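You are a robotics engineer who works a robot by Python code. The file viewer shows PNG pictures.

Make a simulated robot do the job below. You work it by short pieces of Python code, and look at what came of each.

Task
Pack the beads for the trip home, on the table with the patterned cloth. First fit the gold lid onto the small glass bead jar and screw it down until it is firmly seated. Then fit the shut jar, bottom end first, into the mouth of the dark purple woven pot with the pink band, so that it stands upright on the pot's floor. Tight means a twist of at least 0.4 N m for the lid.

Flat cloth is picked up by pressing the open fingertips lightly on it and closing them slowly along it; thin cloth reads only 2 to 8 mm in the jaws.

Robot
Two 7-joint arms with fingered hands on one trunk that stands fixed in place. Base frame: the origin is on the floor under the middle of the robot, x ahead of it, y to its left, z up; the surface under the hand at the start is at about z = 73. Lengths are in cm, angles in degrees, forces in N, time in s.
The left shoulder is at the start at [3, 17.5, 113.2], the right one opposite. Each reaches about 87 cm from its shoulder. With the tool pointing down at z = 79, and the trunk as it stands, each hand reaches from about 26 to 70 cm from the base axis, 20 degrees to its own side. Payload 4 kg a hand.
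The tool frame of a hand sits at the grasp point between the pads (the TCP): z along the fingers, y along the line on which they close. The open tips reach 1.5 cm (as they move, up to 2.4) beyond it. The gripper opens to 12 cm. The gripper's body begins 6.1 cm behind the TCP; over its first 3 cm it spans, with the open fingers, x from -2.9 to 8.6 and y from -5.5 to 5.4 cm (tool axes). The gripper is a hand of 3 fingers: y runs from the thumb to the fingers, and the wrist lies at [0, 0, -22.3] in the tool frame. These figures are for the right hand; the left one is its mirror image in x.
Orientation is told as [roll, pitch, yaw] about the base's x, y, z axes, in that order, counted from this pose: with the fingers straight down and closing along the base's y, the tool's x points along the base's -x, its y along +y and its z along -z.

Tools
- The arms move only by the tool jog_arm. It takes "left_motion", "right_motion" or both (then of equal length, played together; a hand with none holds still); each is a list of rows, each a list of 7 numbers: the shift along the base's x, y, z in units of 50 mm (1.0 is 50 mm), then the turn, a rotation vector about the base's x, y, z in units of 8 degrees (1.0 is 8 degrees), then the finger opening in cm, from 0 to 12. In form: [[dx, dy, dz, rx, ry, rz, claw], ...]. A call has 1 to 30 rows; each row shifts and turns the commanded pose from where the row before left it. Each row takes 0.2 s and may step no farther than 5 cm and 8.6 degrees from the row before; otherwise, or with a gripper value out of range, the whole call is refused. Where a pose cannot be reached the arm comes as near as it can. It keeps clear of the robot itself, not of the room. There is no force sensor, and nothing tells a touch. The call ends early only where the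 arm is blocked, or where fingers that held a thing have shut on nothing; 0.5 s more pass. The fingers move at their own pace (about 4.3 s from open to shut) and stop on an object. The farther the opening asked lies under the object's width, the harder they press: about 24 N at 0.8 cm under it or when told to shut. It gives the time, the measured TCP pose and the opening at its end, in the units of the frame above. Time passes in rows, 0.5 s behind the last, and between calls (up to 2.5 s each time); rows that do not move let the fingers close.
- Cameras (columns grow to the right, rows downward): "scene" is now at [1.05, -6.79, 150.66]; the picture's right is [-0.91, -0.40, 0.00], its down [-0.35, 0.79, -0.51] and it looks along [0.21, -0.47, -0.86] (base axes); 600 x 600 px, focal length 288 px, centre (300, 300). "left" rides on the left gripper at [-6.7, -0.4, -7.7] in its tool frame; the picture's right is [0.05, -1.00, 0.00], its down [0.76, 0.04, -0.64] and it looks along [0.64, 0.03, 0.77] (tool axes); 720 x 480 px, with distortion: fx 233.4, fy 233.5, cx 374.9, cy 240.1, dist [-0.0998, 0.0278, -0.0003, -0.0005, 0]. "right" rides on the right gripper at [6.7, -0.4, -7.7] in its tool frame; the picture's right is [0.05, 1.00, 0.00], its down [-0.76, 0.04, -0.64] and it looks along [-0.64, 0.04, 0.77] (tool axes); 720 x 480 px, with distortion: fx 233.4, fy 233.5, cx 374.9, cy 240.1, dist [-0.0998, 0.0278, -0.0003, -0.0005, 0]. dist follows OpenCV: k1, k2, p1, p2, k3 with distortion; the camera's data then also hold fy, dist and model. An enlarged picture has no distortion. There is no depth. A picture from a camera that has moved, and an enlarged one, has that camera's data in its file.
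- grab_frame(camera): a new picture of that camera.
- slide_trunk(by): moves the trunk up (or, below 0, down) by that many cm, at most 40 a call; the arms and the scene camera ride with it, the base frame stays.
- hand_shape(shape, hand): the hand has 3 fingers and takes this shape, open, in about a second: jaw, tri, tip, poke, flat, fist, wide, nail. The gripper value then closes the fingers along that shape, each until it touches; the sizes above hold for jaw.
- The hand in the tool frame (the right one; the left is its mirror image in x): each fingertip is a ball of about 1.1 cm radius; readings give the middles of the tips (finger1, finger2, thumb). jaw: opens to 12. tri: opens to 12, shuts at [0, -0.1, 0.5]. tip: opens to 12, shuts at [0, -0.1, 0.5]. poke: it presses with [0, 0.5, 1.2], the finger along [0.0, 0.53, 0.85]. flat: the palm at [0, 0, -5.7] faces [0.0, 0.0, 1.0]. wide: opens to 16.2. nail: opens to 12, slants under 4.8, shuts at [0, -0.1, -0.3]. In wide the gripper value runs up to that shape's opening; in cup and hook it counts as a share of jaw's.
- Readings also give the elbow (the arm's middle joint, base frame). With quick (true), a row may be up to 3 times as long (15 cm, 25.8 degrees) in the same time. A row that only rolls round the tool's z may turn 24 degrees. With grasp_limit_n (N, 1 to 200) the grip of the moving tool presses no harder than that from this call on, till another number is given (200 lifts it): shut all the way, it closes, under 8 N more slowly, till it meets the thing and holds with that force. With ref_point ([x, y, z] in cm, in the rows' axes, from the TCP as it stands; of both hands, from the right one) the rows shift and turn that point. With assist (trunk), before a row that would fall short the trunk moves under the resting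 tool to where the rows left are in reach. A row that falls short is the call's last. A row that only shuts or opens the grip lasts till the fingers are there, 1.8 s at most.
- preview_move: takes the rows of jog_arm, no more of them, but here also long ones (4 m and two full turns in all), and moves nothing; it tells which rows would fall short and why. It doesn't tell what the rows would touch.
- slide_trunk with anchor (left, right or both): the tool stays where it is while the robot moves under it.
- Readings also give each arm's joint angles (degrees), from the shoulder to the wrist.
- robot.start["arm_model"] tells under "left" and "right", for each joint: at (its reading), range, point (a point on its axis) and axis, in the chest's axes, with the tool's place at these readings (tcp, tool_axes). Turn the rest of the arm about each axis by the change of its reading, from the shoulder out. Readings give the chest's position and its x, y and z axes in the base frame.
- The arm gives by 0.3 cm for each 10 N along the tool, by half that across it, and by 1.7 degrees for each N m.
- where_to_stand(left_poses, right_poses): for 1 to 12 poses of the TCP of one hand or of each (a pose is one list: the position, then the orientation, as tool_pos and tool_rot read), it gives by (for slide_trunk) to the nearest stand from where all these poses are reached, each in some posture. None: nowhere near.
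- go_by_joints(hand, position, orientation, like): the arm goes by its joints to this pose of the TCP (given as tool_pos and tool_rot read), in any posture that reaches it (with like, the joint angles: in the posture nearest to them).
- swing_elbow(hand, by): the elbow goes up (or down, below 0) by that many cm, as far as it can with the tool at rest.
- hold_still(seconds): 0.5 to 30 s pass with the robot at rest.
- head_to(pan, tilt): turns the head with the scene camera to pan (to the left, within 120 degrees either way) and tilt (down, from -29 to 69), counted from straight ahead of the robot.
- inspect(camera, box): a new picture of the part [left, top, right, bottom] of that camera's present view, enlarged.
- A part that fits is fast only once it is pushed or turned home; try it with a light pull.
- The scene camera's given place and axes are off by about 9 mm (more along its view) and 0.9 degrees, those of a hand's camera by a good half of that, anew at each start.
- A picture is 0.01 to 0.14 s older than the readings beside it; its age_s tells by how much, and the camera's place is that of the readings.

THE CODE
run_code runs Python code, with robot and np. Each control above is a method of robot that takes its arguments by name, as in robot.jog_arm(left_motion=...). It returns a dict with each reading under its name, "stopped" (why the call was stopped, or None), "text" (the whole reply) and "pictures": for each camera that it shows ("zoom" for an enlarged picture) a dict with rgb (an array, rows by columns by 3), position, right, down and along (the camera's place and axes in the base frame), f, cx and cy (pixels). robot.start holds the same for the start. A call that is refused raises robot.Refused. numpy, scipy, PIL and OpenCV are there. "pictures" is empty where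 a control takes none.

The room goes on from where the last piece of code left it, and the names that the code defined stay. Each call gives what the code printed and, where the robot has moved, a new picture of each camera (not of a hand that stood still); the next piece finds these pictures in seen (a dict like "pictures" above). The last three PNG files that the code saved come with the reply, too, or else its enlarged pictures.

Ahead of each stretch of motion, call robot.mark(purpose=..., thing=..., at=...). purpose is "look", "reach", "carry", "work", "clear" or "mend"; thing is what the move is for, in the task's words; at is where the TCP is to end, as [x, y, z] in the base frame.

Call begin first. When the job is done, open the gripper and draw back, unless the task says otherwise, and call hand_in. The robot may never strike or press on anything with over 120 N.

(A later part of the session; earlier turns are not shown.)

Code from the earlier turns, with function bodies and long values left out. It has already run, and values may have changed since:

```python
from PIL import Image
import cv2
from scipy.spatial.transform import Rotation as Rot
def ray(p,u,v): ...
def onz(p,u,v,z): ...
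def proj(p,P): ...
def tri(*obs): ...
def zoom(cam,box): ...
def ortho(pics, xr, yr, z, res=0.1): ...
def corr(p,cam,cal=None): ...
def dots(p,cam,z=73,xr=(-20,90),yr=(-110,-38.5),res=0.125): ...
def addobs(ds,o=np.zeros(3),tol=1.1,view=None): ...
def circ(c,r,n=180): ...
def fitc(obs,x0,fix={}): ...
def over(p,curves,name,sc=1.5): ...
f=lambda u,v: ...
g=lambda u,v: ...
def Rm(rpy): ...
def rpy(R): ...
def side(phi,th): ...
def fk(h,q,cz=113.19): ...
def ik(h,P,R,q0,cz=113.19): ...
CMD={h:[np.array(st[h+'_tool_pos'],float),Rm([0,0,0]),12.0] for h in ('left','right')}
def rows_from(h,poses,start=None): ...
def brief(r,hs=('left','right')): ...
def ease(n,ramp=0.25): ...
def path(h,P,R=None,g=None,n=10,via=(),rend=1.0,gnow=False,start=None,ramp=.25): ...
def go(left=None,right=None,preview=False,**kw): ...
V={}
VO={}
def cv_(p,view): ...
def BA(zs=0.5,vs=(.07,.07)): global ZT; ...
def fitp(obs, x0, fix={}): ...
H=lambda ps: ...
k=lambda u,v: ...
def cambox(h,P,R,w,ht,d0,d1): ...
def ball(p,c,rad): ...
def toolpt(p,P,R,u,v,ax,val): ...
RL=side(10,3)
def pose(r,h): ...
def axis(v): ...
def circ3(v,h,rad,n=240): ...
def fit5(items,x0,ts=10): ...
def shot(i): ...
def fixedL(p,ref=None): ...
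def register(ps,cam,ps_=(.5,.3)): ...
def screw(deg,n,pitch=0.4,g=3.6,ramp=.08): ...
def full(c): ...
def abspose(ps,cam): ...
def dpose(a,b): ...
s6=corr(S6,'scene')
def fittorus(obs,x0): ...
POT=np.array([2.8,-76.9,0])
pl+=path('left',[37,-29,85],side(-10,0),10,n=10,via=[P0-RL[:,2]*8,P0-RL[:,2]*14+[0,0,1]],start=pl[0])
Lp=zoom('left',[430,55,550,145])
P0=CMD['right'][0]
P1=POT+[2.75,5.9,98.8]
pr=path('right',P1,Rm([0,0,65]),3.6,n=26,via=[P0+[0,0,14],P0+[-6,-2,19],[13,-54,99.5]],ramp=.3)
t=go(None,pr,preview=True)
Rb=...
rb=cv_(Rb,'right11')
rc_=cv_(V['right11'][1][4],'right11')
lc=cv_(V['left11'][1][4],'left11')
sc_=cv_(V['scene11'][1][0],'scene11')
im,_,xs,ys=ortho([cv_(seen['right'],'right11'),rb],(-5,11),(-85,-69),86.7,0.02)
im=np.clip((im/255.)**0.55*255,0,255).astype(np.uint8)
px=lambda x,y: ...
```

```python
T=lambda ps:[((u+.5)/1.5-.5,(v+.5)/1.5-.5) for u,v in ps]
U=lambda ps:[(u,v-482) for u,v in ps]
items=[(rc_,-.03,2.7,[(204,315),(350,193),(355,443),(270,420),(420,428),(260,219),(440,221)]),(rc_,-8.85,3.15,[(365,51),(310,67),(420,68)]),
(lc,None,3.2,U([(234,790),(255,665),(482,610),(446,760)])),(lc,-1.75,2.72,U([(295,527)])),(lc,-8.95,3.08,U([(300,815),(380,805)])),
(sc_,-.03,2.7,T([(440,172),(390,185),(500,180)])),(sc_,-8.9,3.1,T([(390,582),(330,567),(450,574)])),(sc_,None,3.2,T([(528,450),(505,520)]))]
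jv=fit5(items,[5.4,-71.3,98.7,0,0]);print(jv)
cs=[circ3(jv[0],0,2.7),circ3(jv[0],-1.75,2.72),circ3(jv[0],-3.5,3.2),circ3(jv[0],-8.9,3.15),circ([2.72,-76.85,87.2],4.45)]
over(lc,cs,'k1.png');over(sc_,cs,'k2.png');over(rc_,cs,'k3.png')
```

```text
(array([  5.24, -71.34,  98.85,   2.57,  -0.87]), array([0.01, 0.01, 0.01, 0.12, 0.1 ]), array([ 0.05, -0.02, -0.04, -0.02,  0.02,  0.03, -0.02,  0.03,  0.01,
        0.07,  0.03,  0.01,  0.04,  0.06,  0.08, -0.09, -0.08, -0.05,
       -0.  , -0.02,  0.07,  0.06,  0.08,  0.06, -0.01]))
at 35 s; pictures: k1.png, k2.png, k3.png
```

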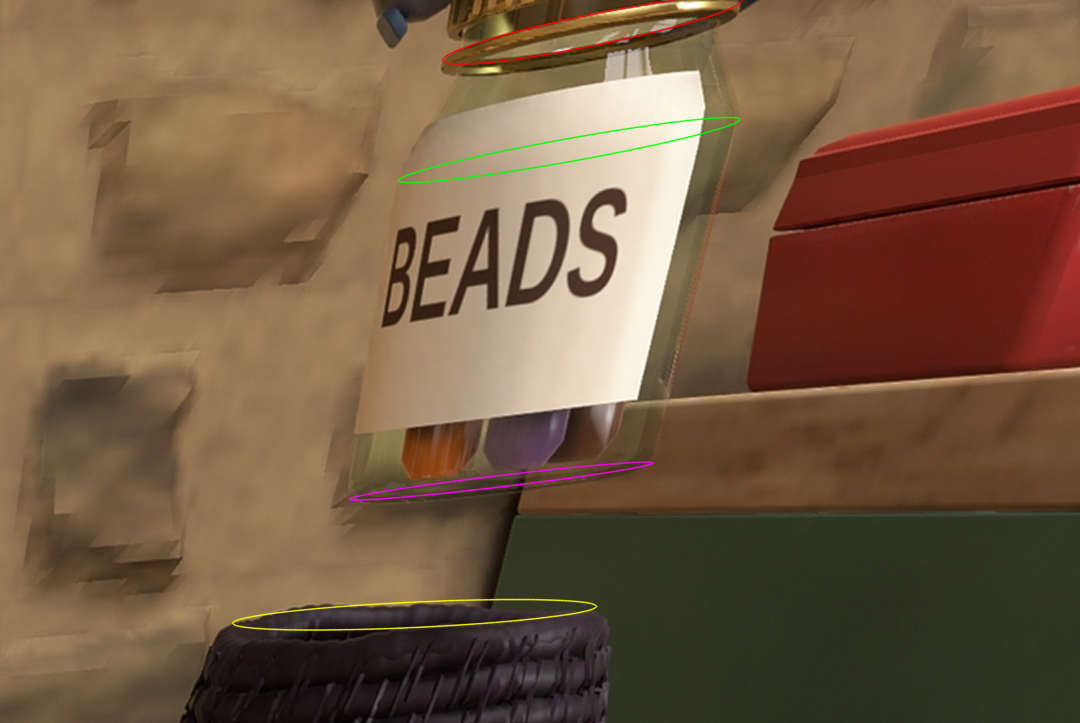

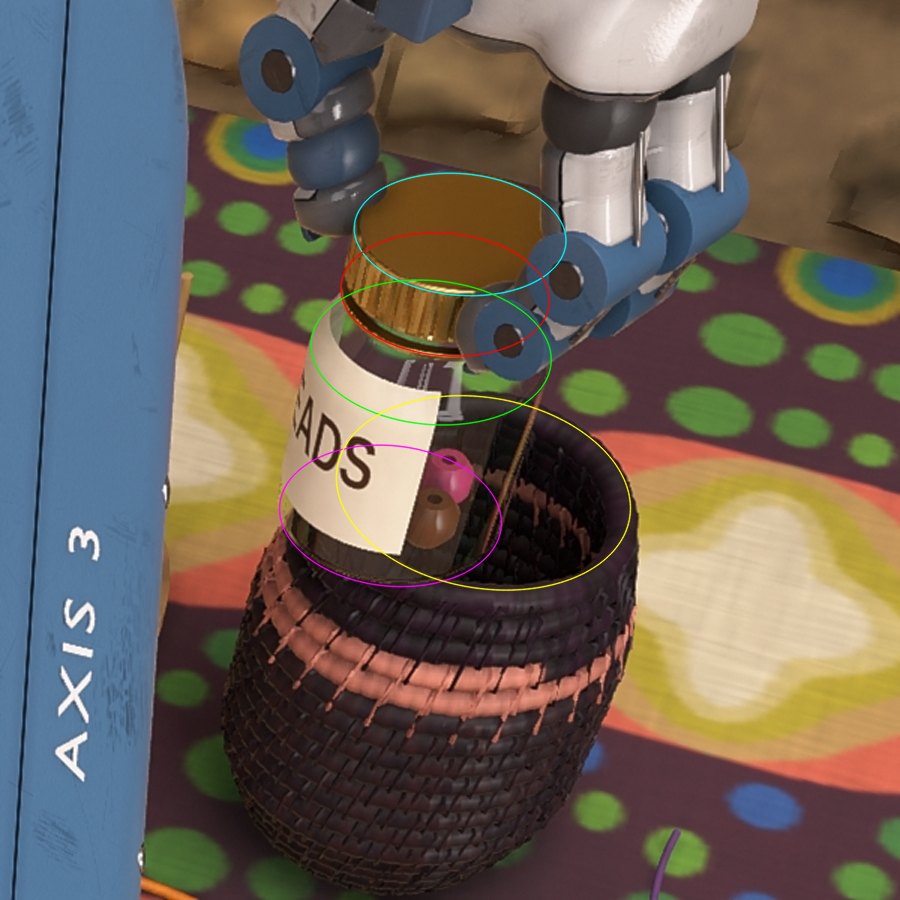

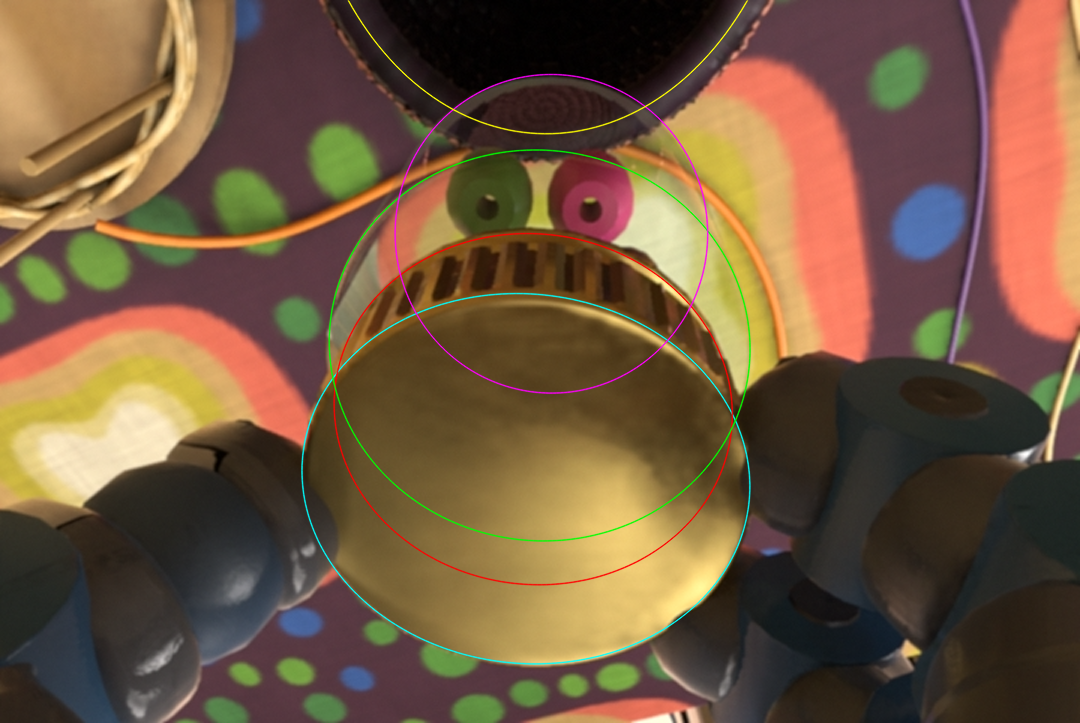

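```python
POT=np.array([2.72,-76.85,0])
a_=axis(jv[0]);rv=np.cross(a_,[0,0,1]);Rc=Rot.from_rotvec(rv/np.linalg.norm(rv)*np.arcsin(np.linalg.norm(rv))).as_matrix()
P0,Ra_,_=CMD['right'];d_=Rc@(P0-jv[0][:3]);Rn=Rc@Ra_
Pa=POT+[0,0,97.2]+d_;Pb=POT+[0,0,89.35]+d_
pr=path('right',Pa,Rn,3.6,n=8,via=[Pa+[0,0,1.3],Pa+[0,0,1.0]],rend=.8,ramp=.3)
pr+=path('right',Pb,Rn,3.6,n=13,start=pr[-1],ramp=.25)
print(Pa,Pb)
r=go(None,pr)
def look(i):
    Ld=zoom('left',[425,20,560,110]);Sd=zoom('scene',[350,150,450,250]);Rd=zoom('right',[235,75,520,290])
    q=dict(Ld)
    for k in ('position','right','down','along'): q[k]=lc[k]
    return q,cv_(Sd,'scene11'),corr(Rd,'right')
ld,sd,rd=look(12)
```

```text
[  3.03 -76.51  97.15] [  3.03 -76.51  89.3 ]
t 39.3 stopped None chest [0.09, -0.05, 103.13]
left [37.09, -28.82, 84.93] [46.4, -89.8, -146.4] w 9.96 [[-1.49, 5.94, 0.55], [1.52, 6.16, 0.52], [-0.05, -6.19, 0.27]] [-45.0, 81.2, -25.9, 94.7, -61.7, -90.2, 110.5]
right [3.23, -76.55, 89.4] [-2.6, -0.2, 65.3] w 4.45 [[1.62, 3.51, 0.41], [-1.66, 2.79, 0.44], [-0.06, -3.3, 0.27]] [64.1, 42.5, -56.8, 59.2, 44.2, 74.7, 93.1]
left err [ 0.09  0.18 -0.07] [ 0.11 -0.17 -0.  ]
right err [ 0.2  -0.04  0.1 ] [-0.05  0.13  0.29]
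at 39 s; pictures: scene, right, 161_zoom.png, 162_zoom.png, 163_zoom.png
```

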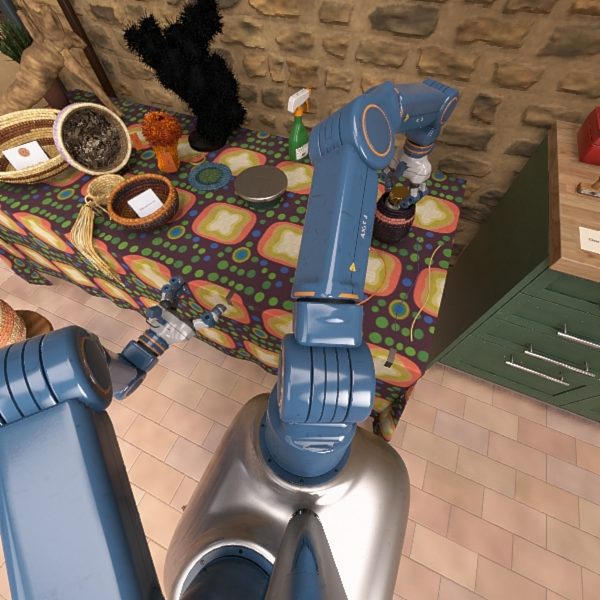

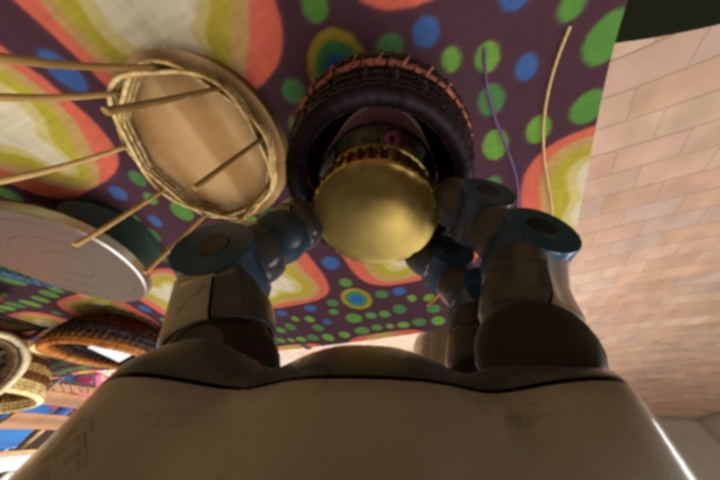

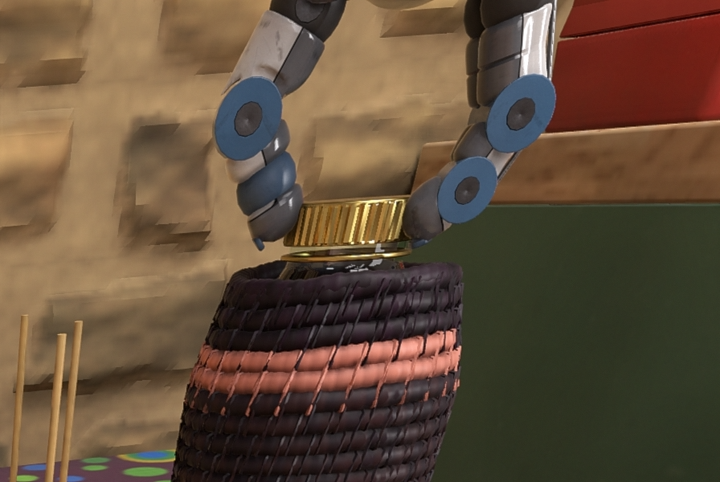

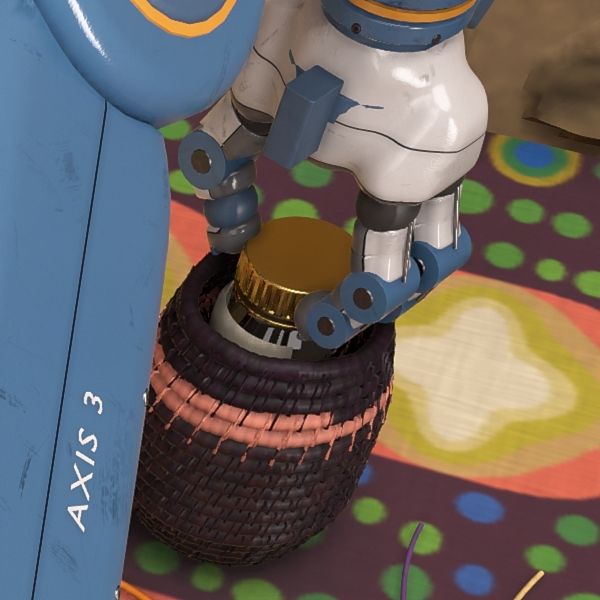

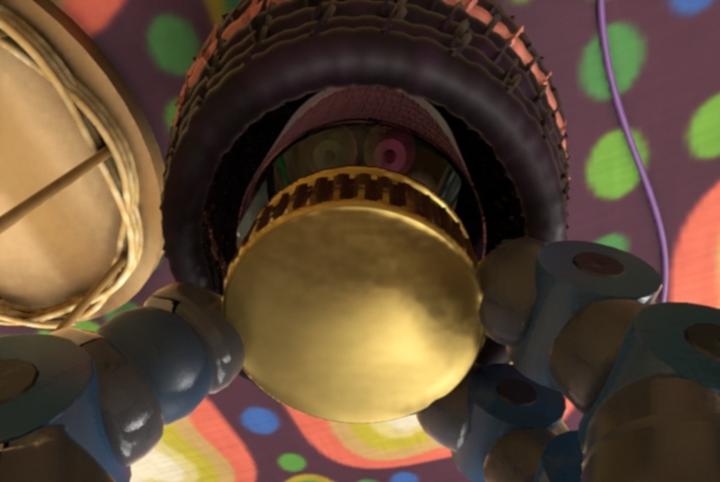

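```python
Rd0=zoom('right',[235,75,520,290])
VO['right12']=register([zoom('right',[420,0,630,200]),zoom('right',[240,0,480,120]),zoom('right',[260,220,470,350]),seen['right']],'right',(.1,.1))
rd=cv_(Rd0,'right12')
items=[(rd,-.03,2.7,[(223,305),(352,198),(484,310),(362,422),(280,402),(410,414),(270,224),(440,228)]),(rd,-1.38,2.72,[(352,172)]),(rd,-3.5,3.2,[(365,121),(486,230),(300,141),(430,146)]),(rd,None,3.2,[(290,119),(262,170),(448,125),(470,175)]),
(ld,-1.75,2.72,[(280,258),(412,251)]),(sd,-.03,2.7,[(298,216),(260,226),(335,224),(280,288)])]
jv2=fit5(items,[2.7,-76.9,89.4,0,0]);print(jv2)
cs=[circ3(jv2[0],0,2.7),circ3(jv2[0],-1.75,2.72),circ3(jv2[0],-3.5,3.2),circ3(jv2[0],-8.9,3.15),circ([2.72,-76.85,86.6],3.95)]
over(ld,cs,'m1.png');over(sd,cs,'m2.png');rd2=dict(rd);rd2['rgb']=((rd['rgb']/255.)**.6*255).astype(np.uint8);over(rd2,cs,'m3.png')
```

```text
right 71 dots; rot(base) [-0.07 -0.   -0.08] shift(base) [-0.09 -0.05  0.02] sd [0.02 0.01 0.01 0.01 0.01 0.01] med 0.022
(array([  2.74, -76.92,  89.4 ,  -0.21,  -0.75]), array([0.01, 0.01, 0.01, 0.11, 0.13]), array([ 0.02, -0.03,  0.04,  0.01, -0.02, -0.01,  0.01, -0.01, -0.03,
        0.01, -0.03,  0.11,  0.08,  0.05, -0.06, -0.01,  0.04, -0.11,
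       -0.09, -0.08,  0.01, -0.1 ,  0.04]))
at 39 s; pictures: m1.png, m2.png, m3.png
```

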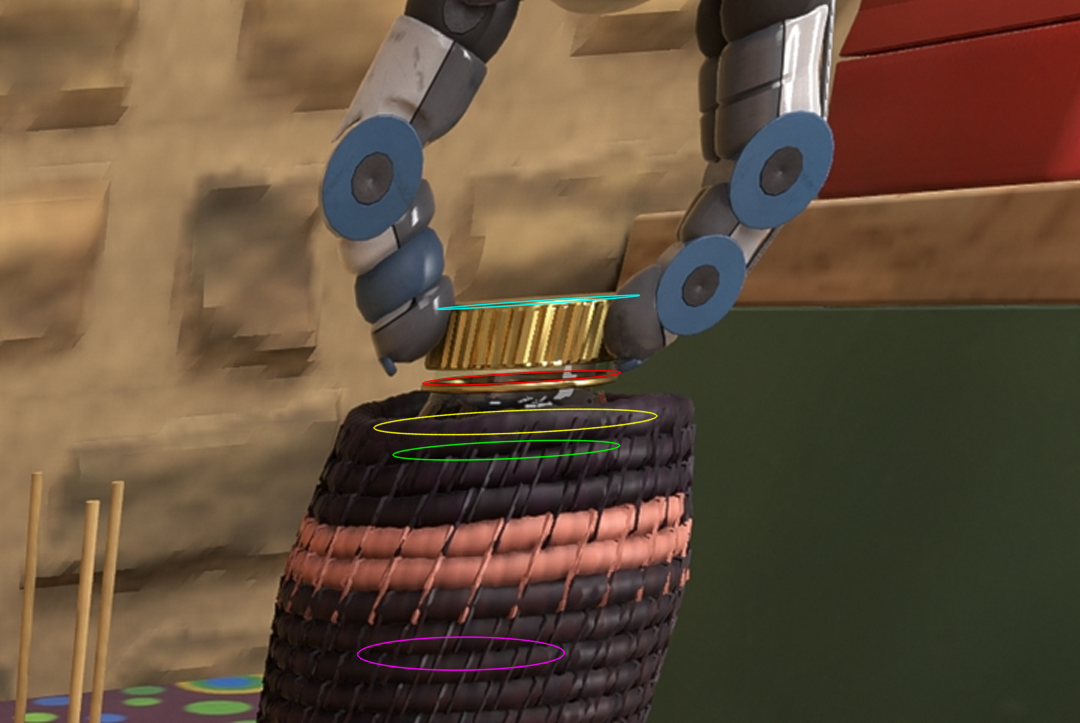

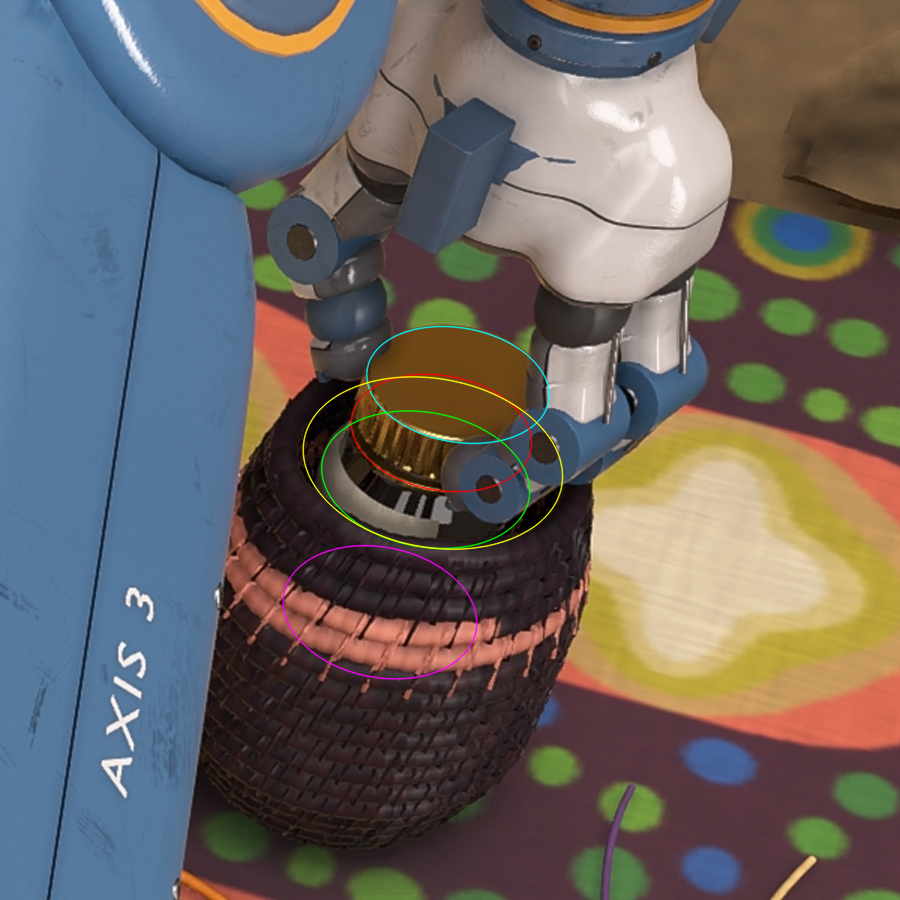

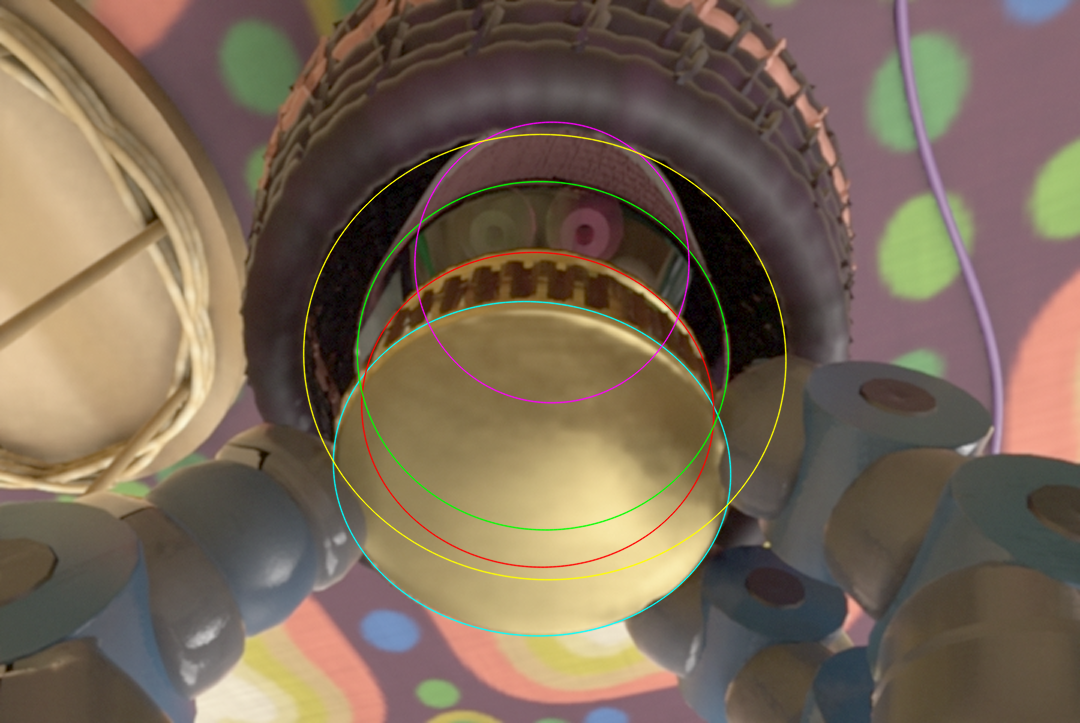

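```python
P1=CMD['right'][0]+[-0.02,0,-0.6]
pr=path('right',P1,None,3.6,n=3)
pr+=[pr[-1]]
r=go(None,pr)
robot.mark(purpose='clear',thing='shut bead jar',at=[5.6,-71,100])
r=go(None,[(P1,CMD['right'][1],6.8)])
Sx=zoom('scene',[350,150,450,250]);Rx=zoom('right',[235,75,520,290])
pr=path('right',[5.6,-71,100],Rm([0,0,65]),8.0,n=9,via=[P1+[0,0,7]])
if r['stopped'] is None and r['right_gripper_width']>6.3: r=go(None,pr)
Re=zoom('right',[270,0,480,140]);Se=zoom('scene',[350,160,450,260])
```

```text
t 40.3 stopped None chest [0.08, -0.05, 103.13]
left [37.09, -28.82, 84.93] [46.7, -89.7, -146.8] w 9.96 [[-1.49, 5.94, 0.55], [1.52, 6.16, 0.52], [-0.05, -6.19, 0.27]] [-45.0, 81.2, -25.9, 94.7, -61.7, -90.2, 110.5]
right [3.11, -76.59, 88.65] [-2.6, -0.2, 65.3] w 4.43 [[1.62, 3.51, 0.41], [-1.52, 2.89, 0.42], [-0.06, -3.3, 0.27]] [64.4, 42.9, -56.5, 59.4, 44.4, 74.1, 92.9]
left err [ 0.09  0.18 -0.07] [ 0.16 -0.25 -0.1 ]
right err [ 0.1  -0.08 -0.05] [-0.05  0.13  0.29]
t 41.6 stopped None chest [0.09, -0.03, 103.13]
left [37.09, -28.81, 84.93] [48.6, -90.0, -148.6] w 9.96 [[-1.49, 5.94, 0.55], [1.52, 6.16, 0.52], [-0.05, -6.19, 0.27]] [-45.0, 81.2, -25.9, 94.7, -61.7, -90.2, 110.5]
right [3.11, -76.54, 88.64] [-2.6, -0.2, 65.3] w 6.66 [[1.49, 4.45, 0.5], [-1.51, 4.27, 0.42], [0.0, -4.6, 0.25]] [64.2, 42.8, -56.5, 59.8, 44.4, 73.9, 92.8]
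left err [ 0.09  0.19 -0.07] [ 0. -0. -0.]
right err [ 0.1  -0.03 -0.06] [-0.05  0.13  0.29]
t 43.8 stopped None chest [0.1, -0.03, 103.16]
left [37.1, -28.81, 84.92] [47.0, -89.9, -147.0] w 9.96 [[-1.49, 5.94, 0.55], [1.52, 6.16, 0.52], [-0.05, -6.19, 0.27]] [-45.0, 81.3, -25.9, 94.7, -61.7, -90.2, 110.4]
right [5.65, -71.19, 100.06] [-0.2, 0.1, 65.3] w 7.83 [[1.47, 4.97, 0.45], [-1.5, 4.99, 0.45], [0.08, -5.26, 0.33]] [45.8, 28.5, -67.7, 68.9, 32.4, 79.2, 98.1]
left err [ 0.1   0.19 -0.08] [ 0.05 -0.08  0.  ]
right err [ 0.05 -0.19  0.06] [-0.17 -0.14  0.3 ]
at 44 s; pictures: scene, right, 172_zoom.png, 174_zoom.png, 175_zoom.png
```

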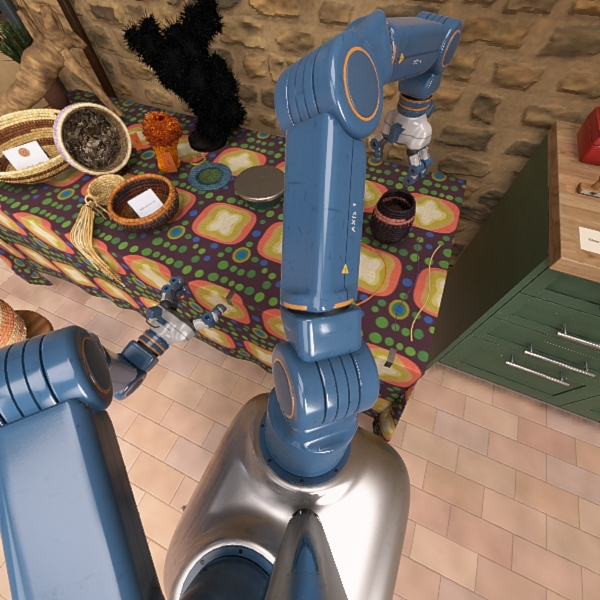

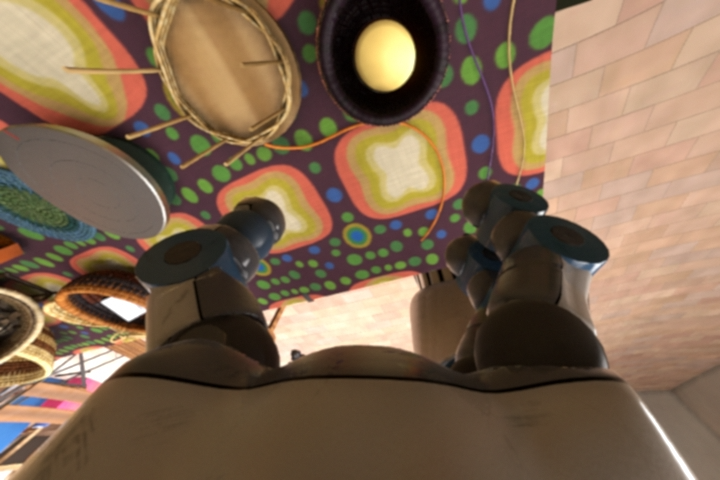

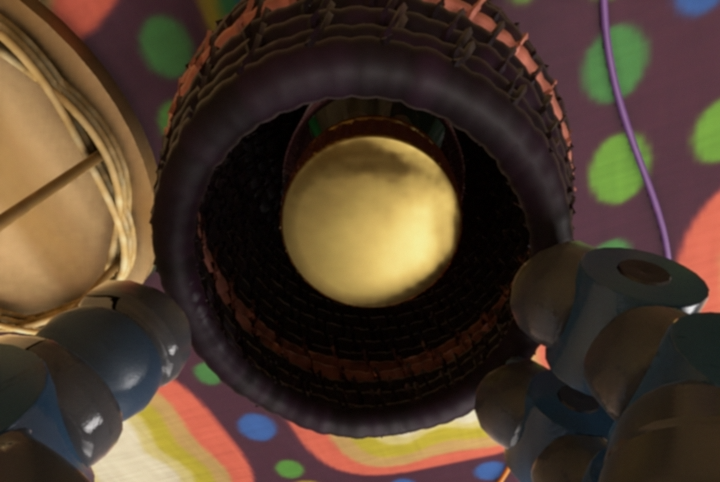

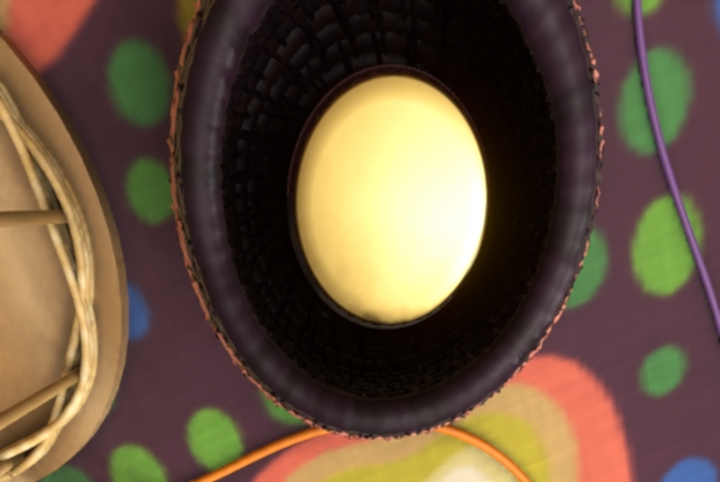

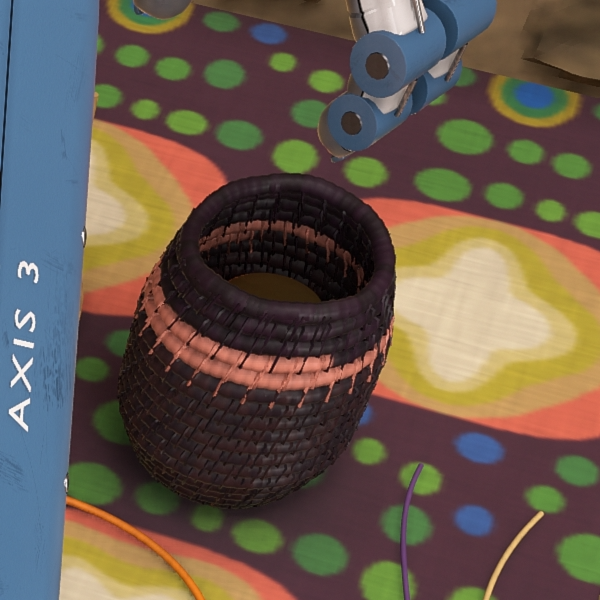

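```python
VO['right14']=register([Re,zoom('right',[420,0,630,200]),zoom('right',[260,130,500,290]),seen['right']],'right',(.1,.1))
re_=cv_(Re,'right14');se=cv_(Se,'scene11');rx=corr(Rx,'right')
items=[(re_,-.03,2.7,[(296,203),(393,75),(487,198),(390,323)]),(re_,-3.5,3.2,[(288,200),(390,64),(388,329)]),(se,-.03,2.7,[(265,271),(305,284),(235,277)]),(rx,-.03,2.7,[(282,222),(370,136),(460,220),(372,307)]),(rx,-1.38,2.72,[(370,120)])]
jf=fit5(items,[2.7,-76.9,83,0,0]);print(jf,'bottom z',jf[0][2]-9.05,'table',ZT)
q=dict(re_);q['rgb']=((Re['rgb']/255.)**.5*255).astype(np.uint8);over(q,[circ3(jf[0],-3.5,3.2),circ([2.72,-76.85,86.7],3.95)],'n1.png')
q=dict(rx);q['rgb']=((Rx['rgb']/255.)**.5*255).astype(np.uint8);over(q,[],'n2.png')
```

```text
right 98 dots; rot(base) [-0.05  0.01 -0.07] shift(base) [-0.02 -0.05  0.02] sd [0.02 0.01 0.01 0.01 0.02 0.01] med 0.02
(array([  2.56, -76.46,  83.2 ,   0.42,   0.75]), array([0.01, 0.01, 0.02, 0.35, 0.28]), array([ 0.05,  0.03,  0.06,  0.09,  0.02,  0.02, -0.03, -0.05, -0.  ,
       -0.01,  0.08,  0.04,  0.06,  0.04,  0.01])) bottom z 74.14840958053351 table 73.13396692812954
at 44 s; pictures: n1.png, n2.png
```

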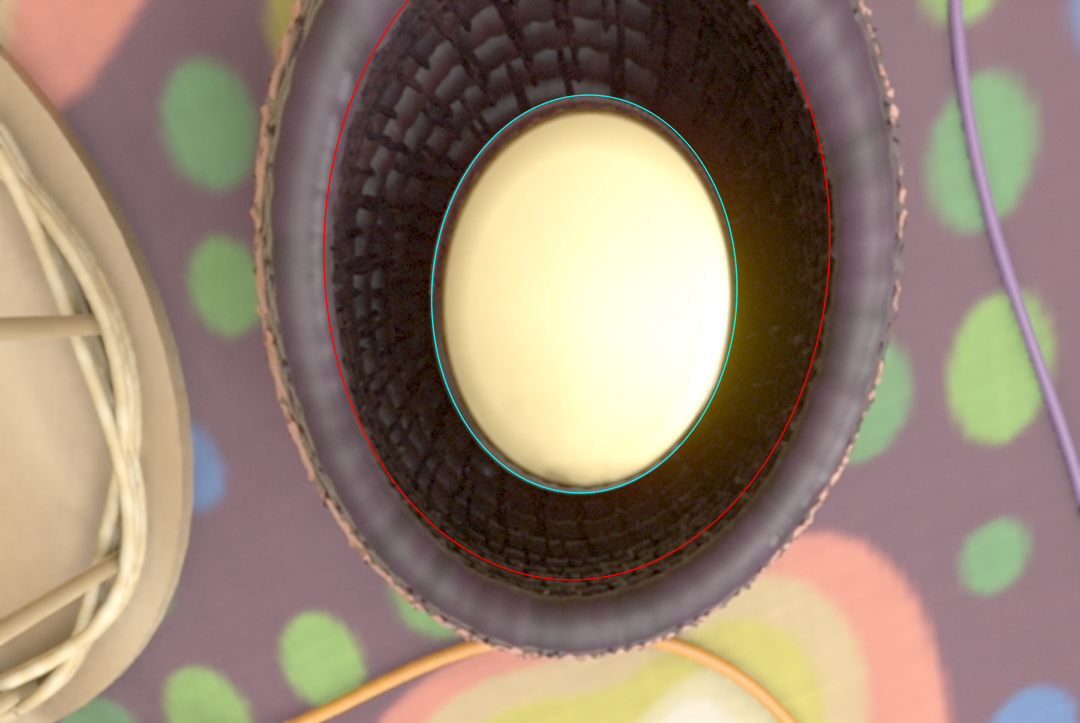

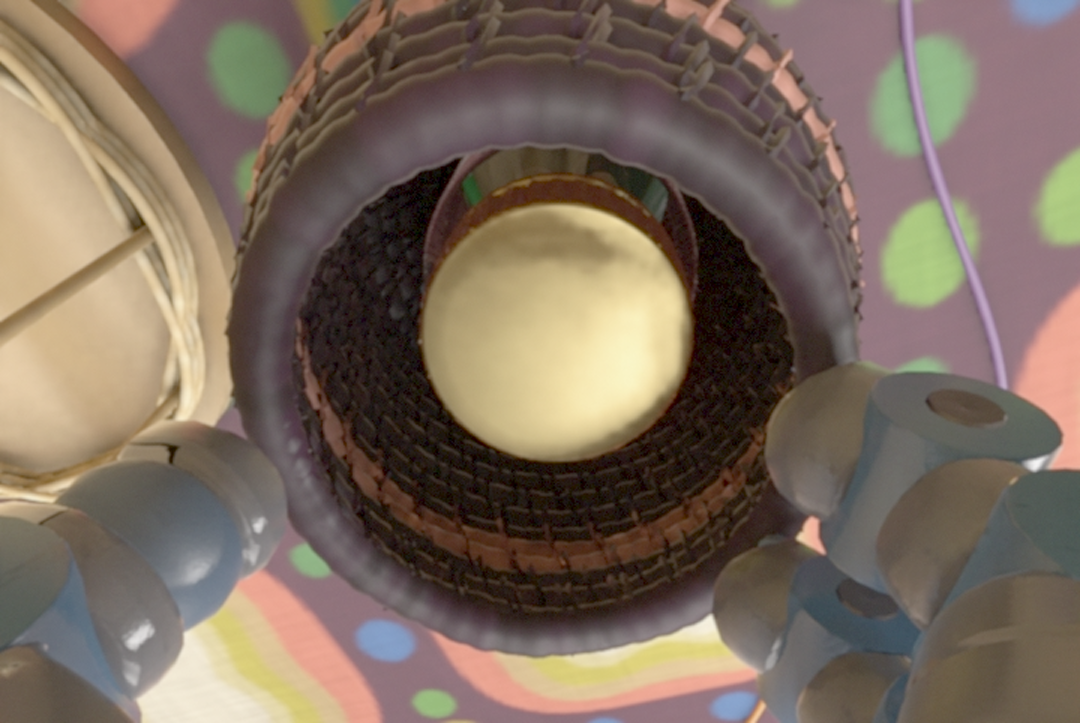

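Request:
hand_in()

```text
Handed in.
```

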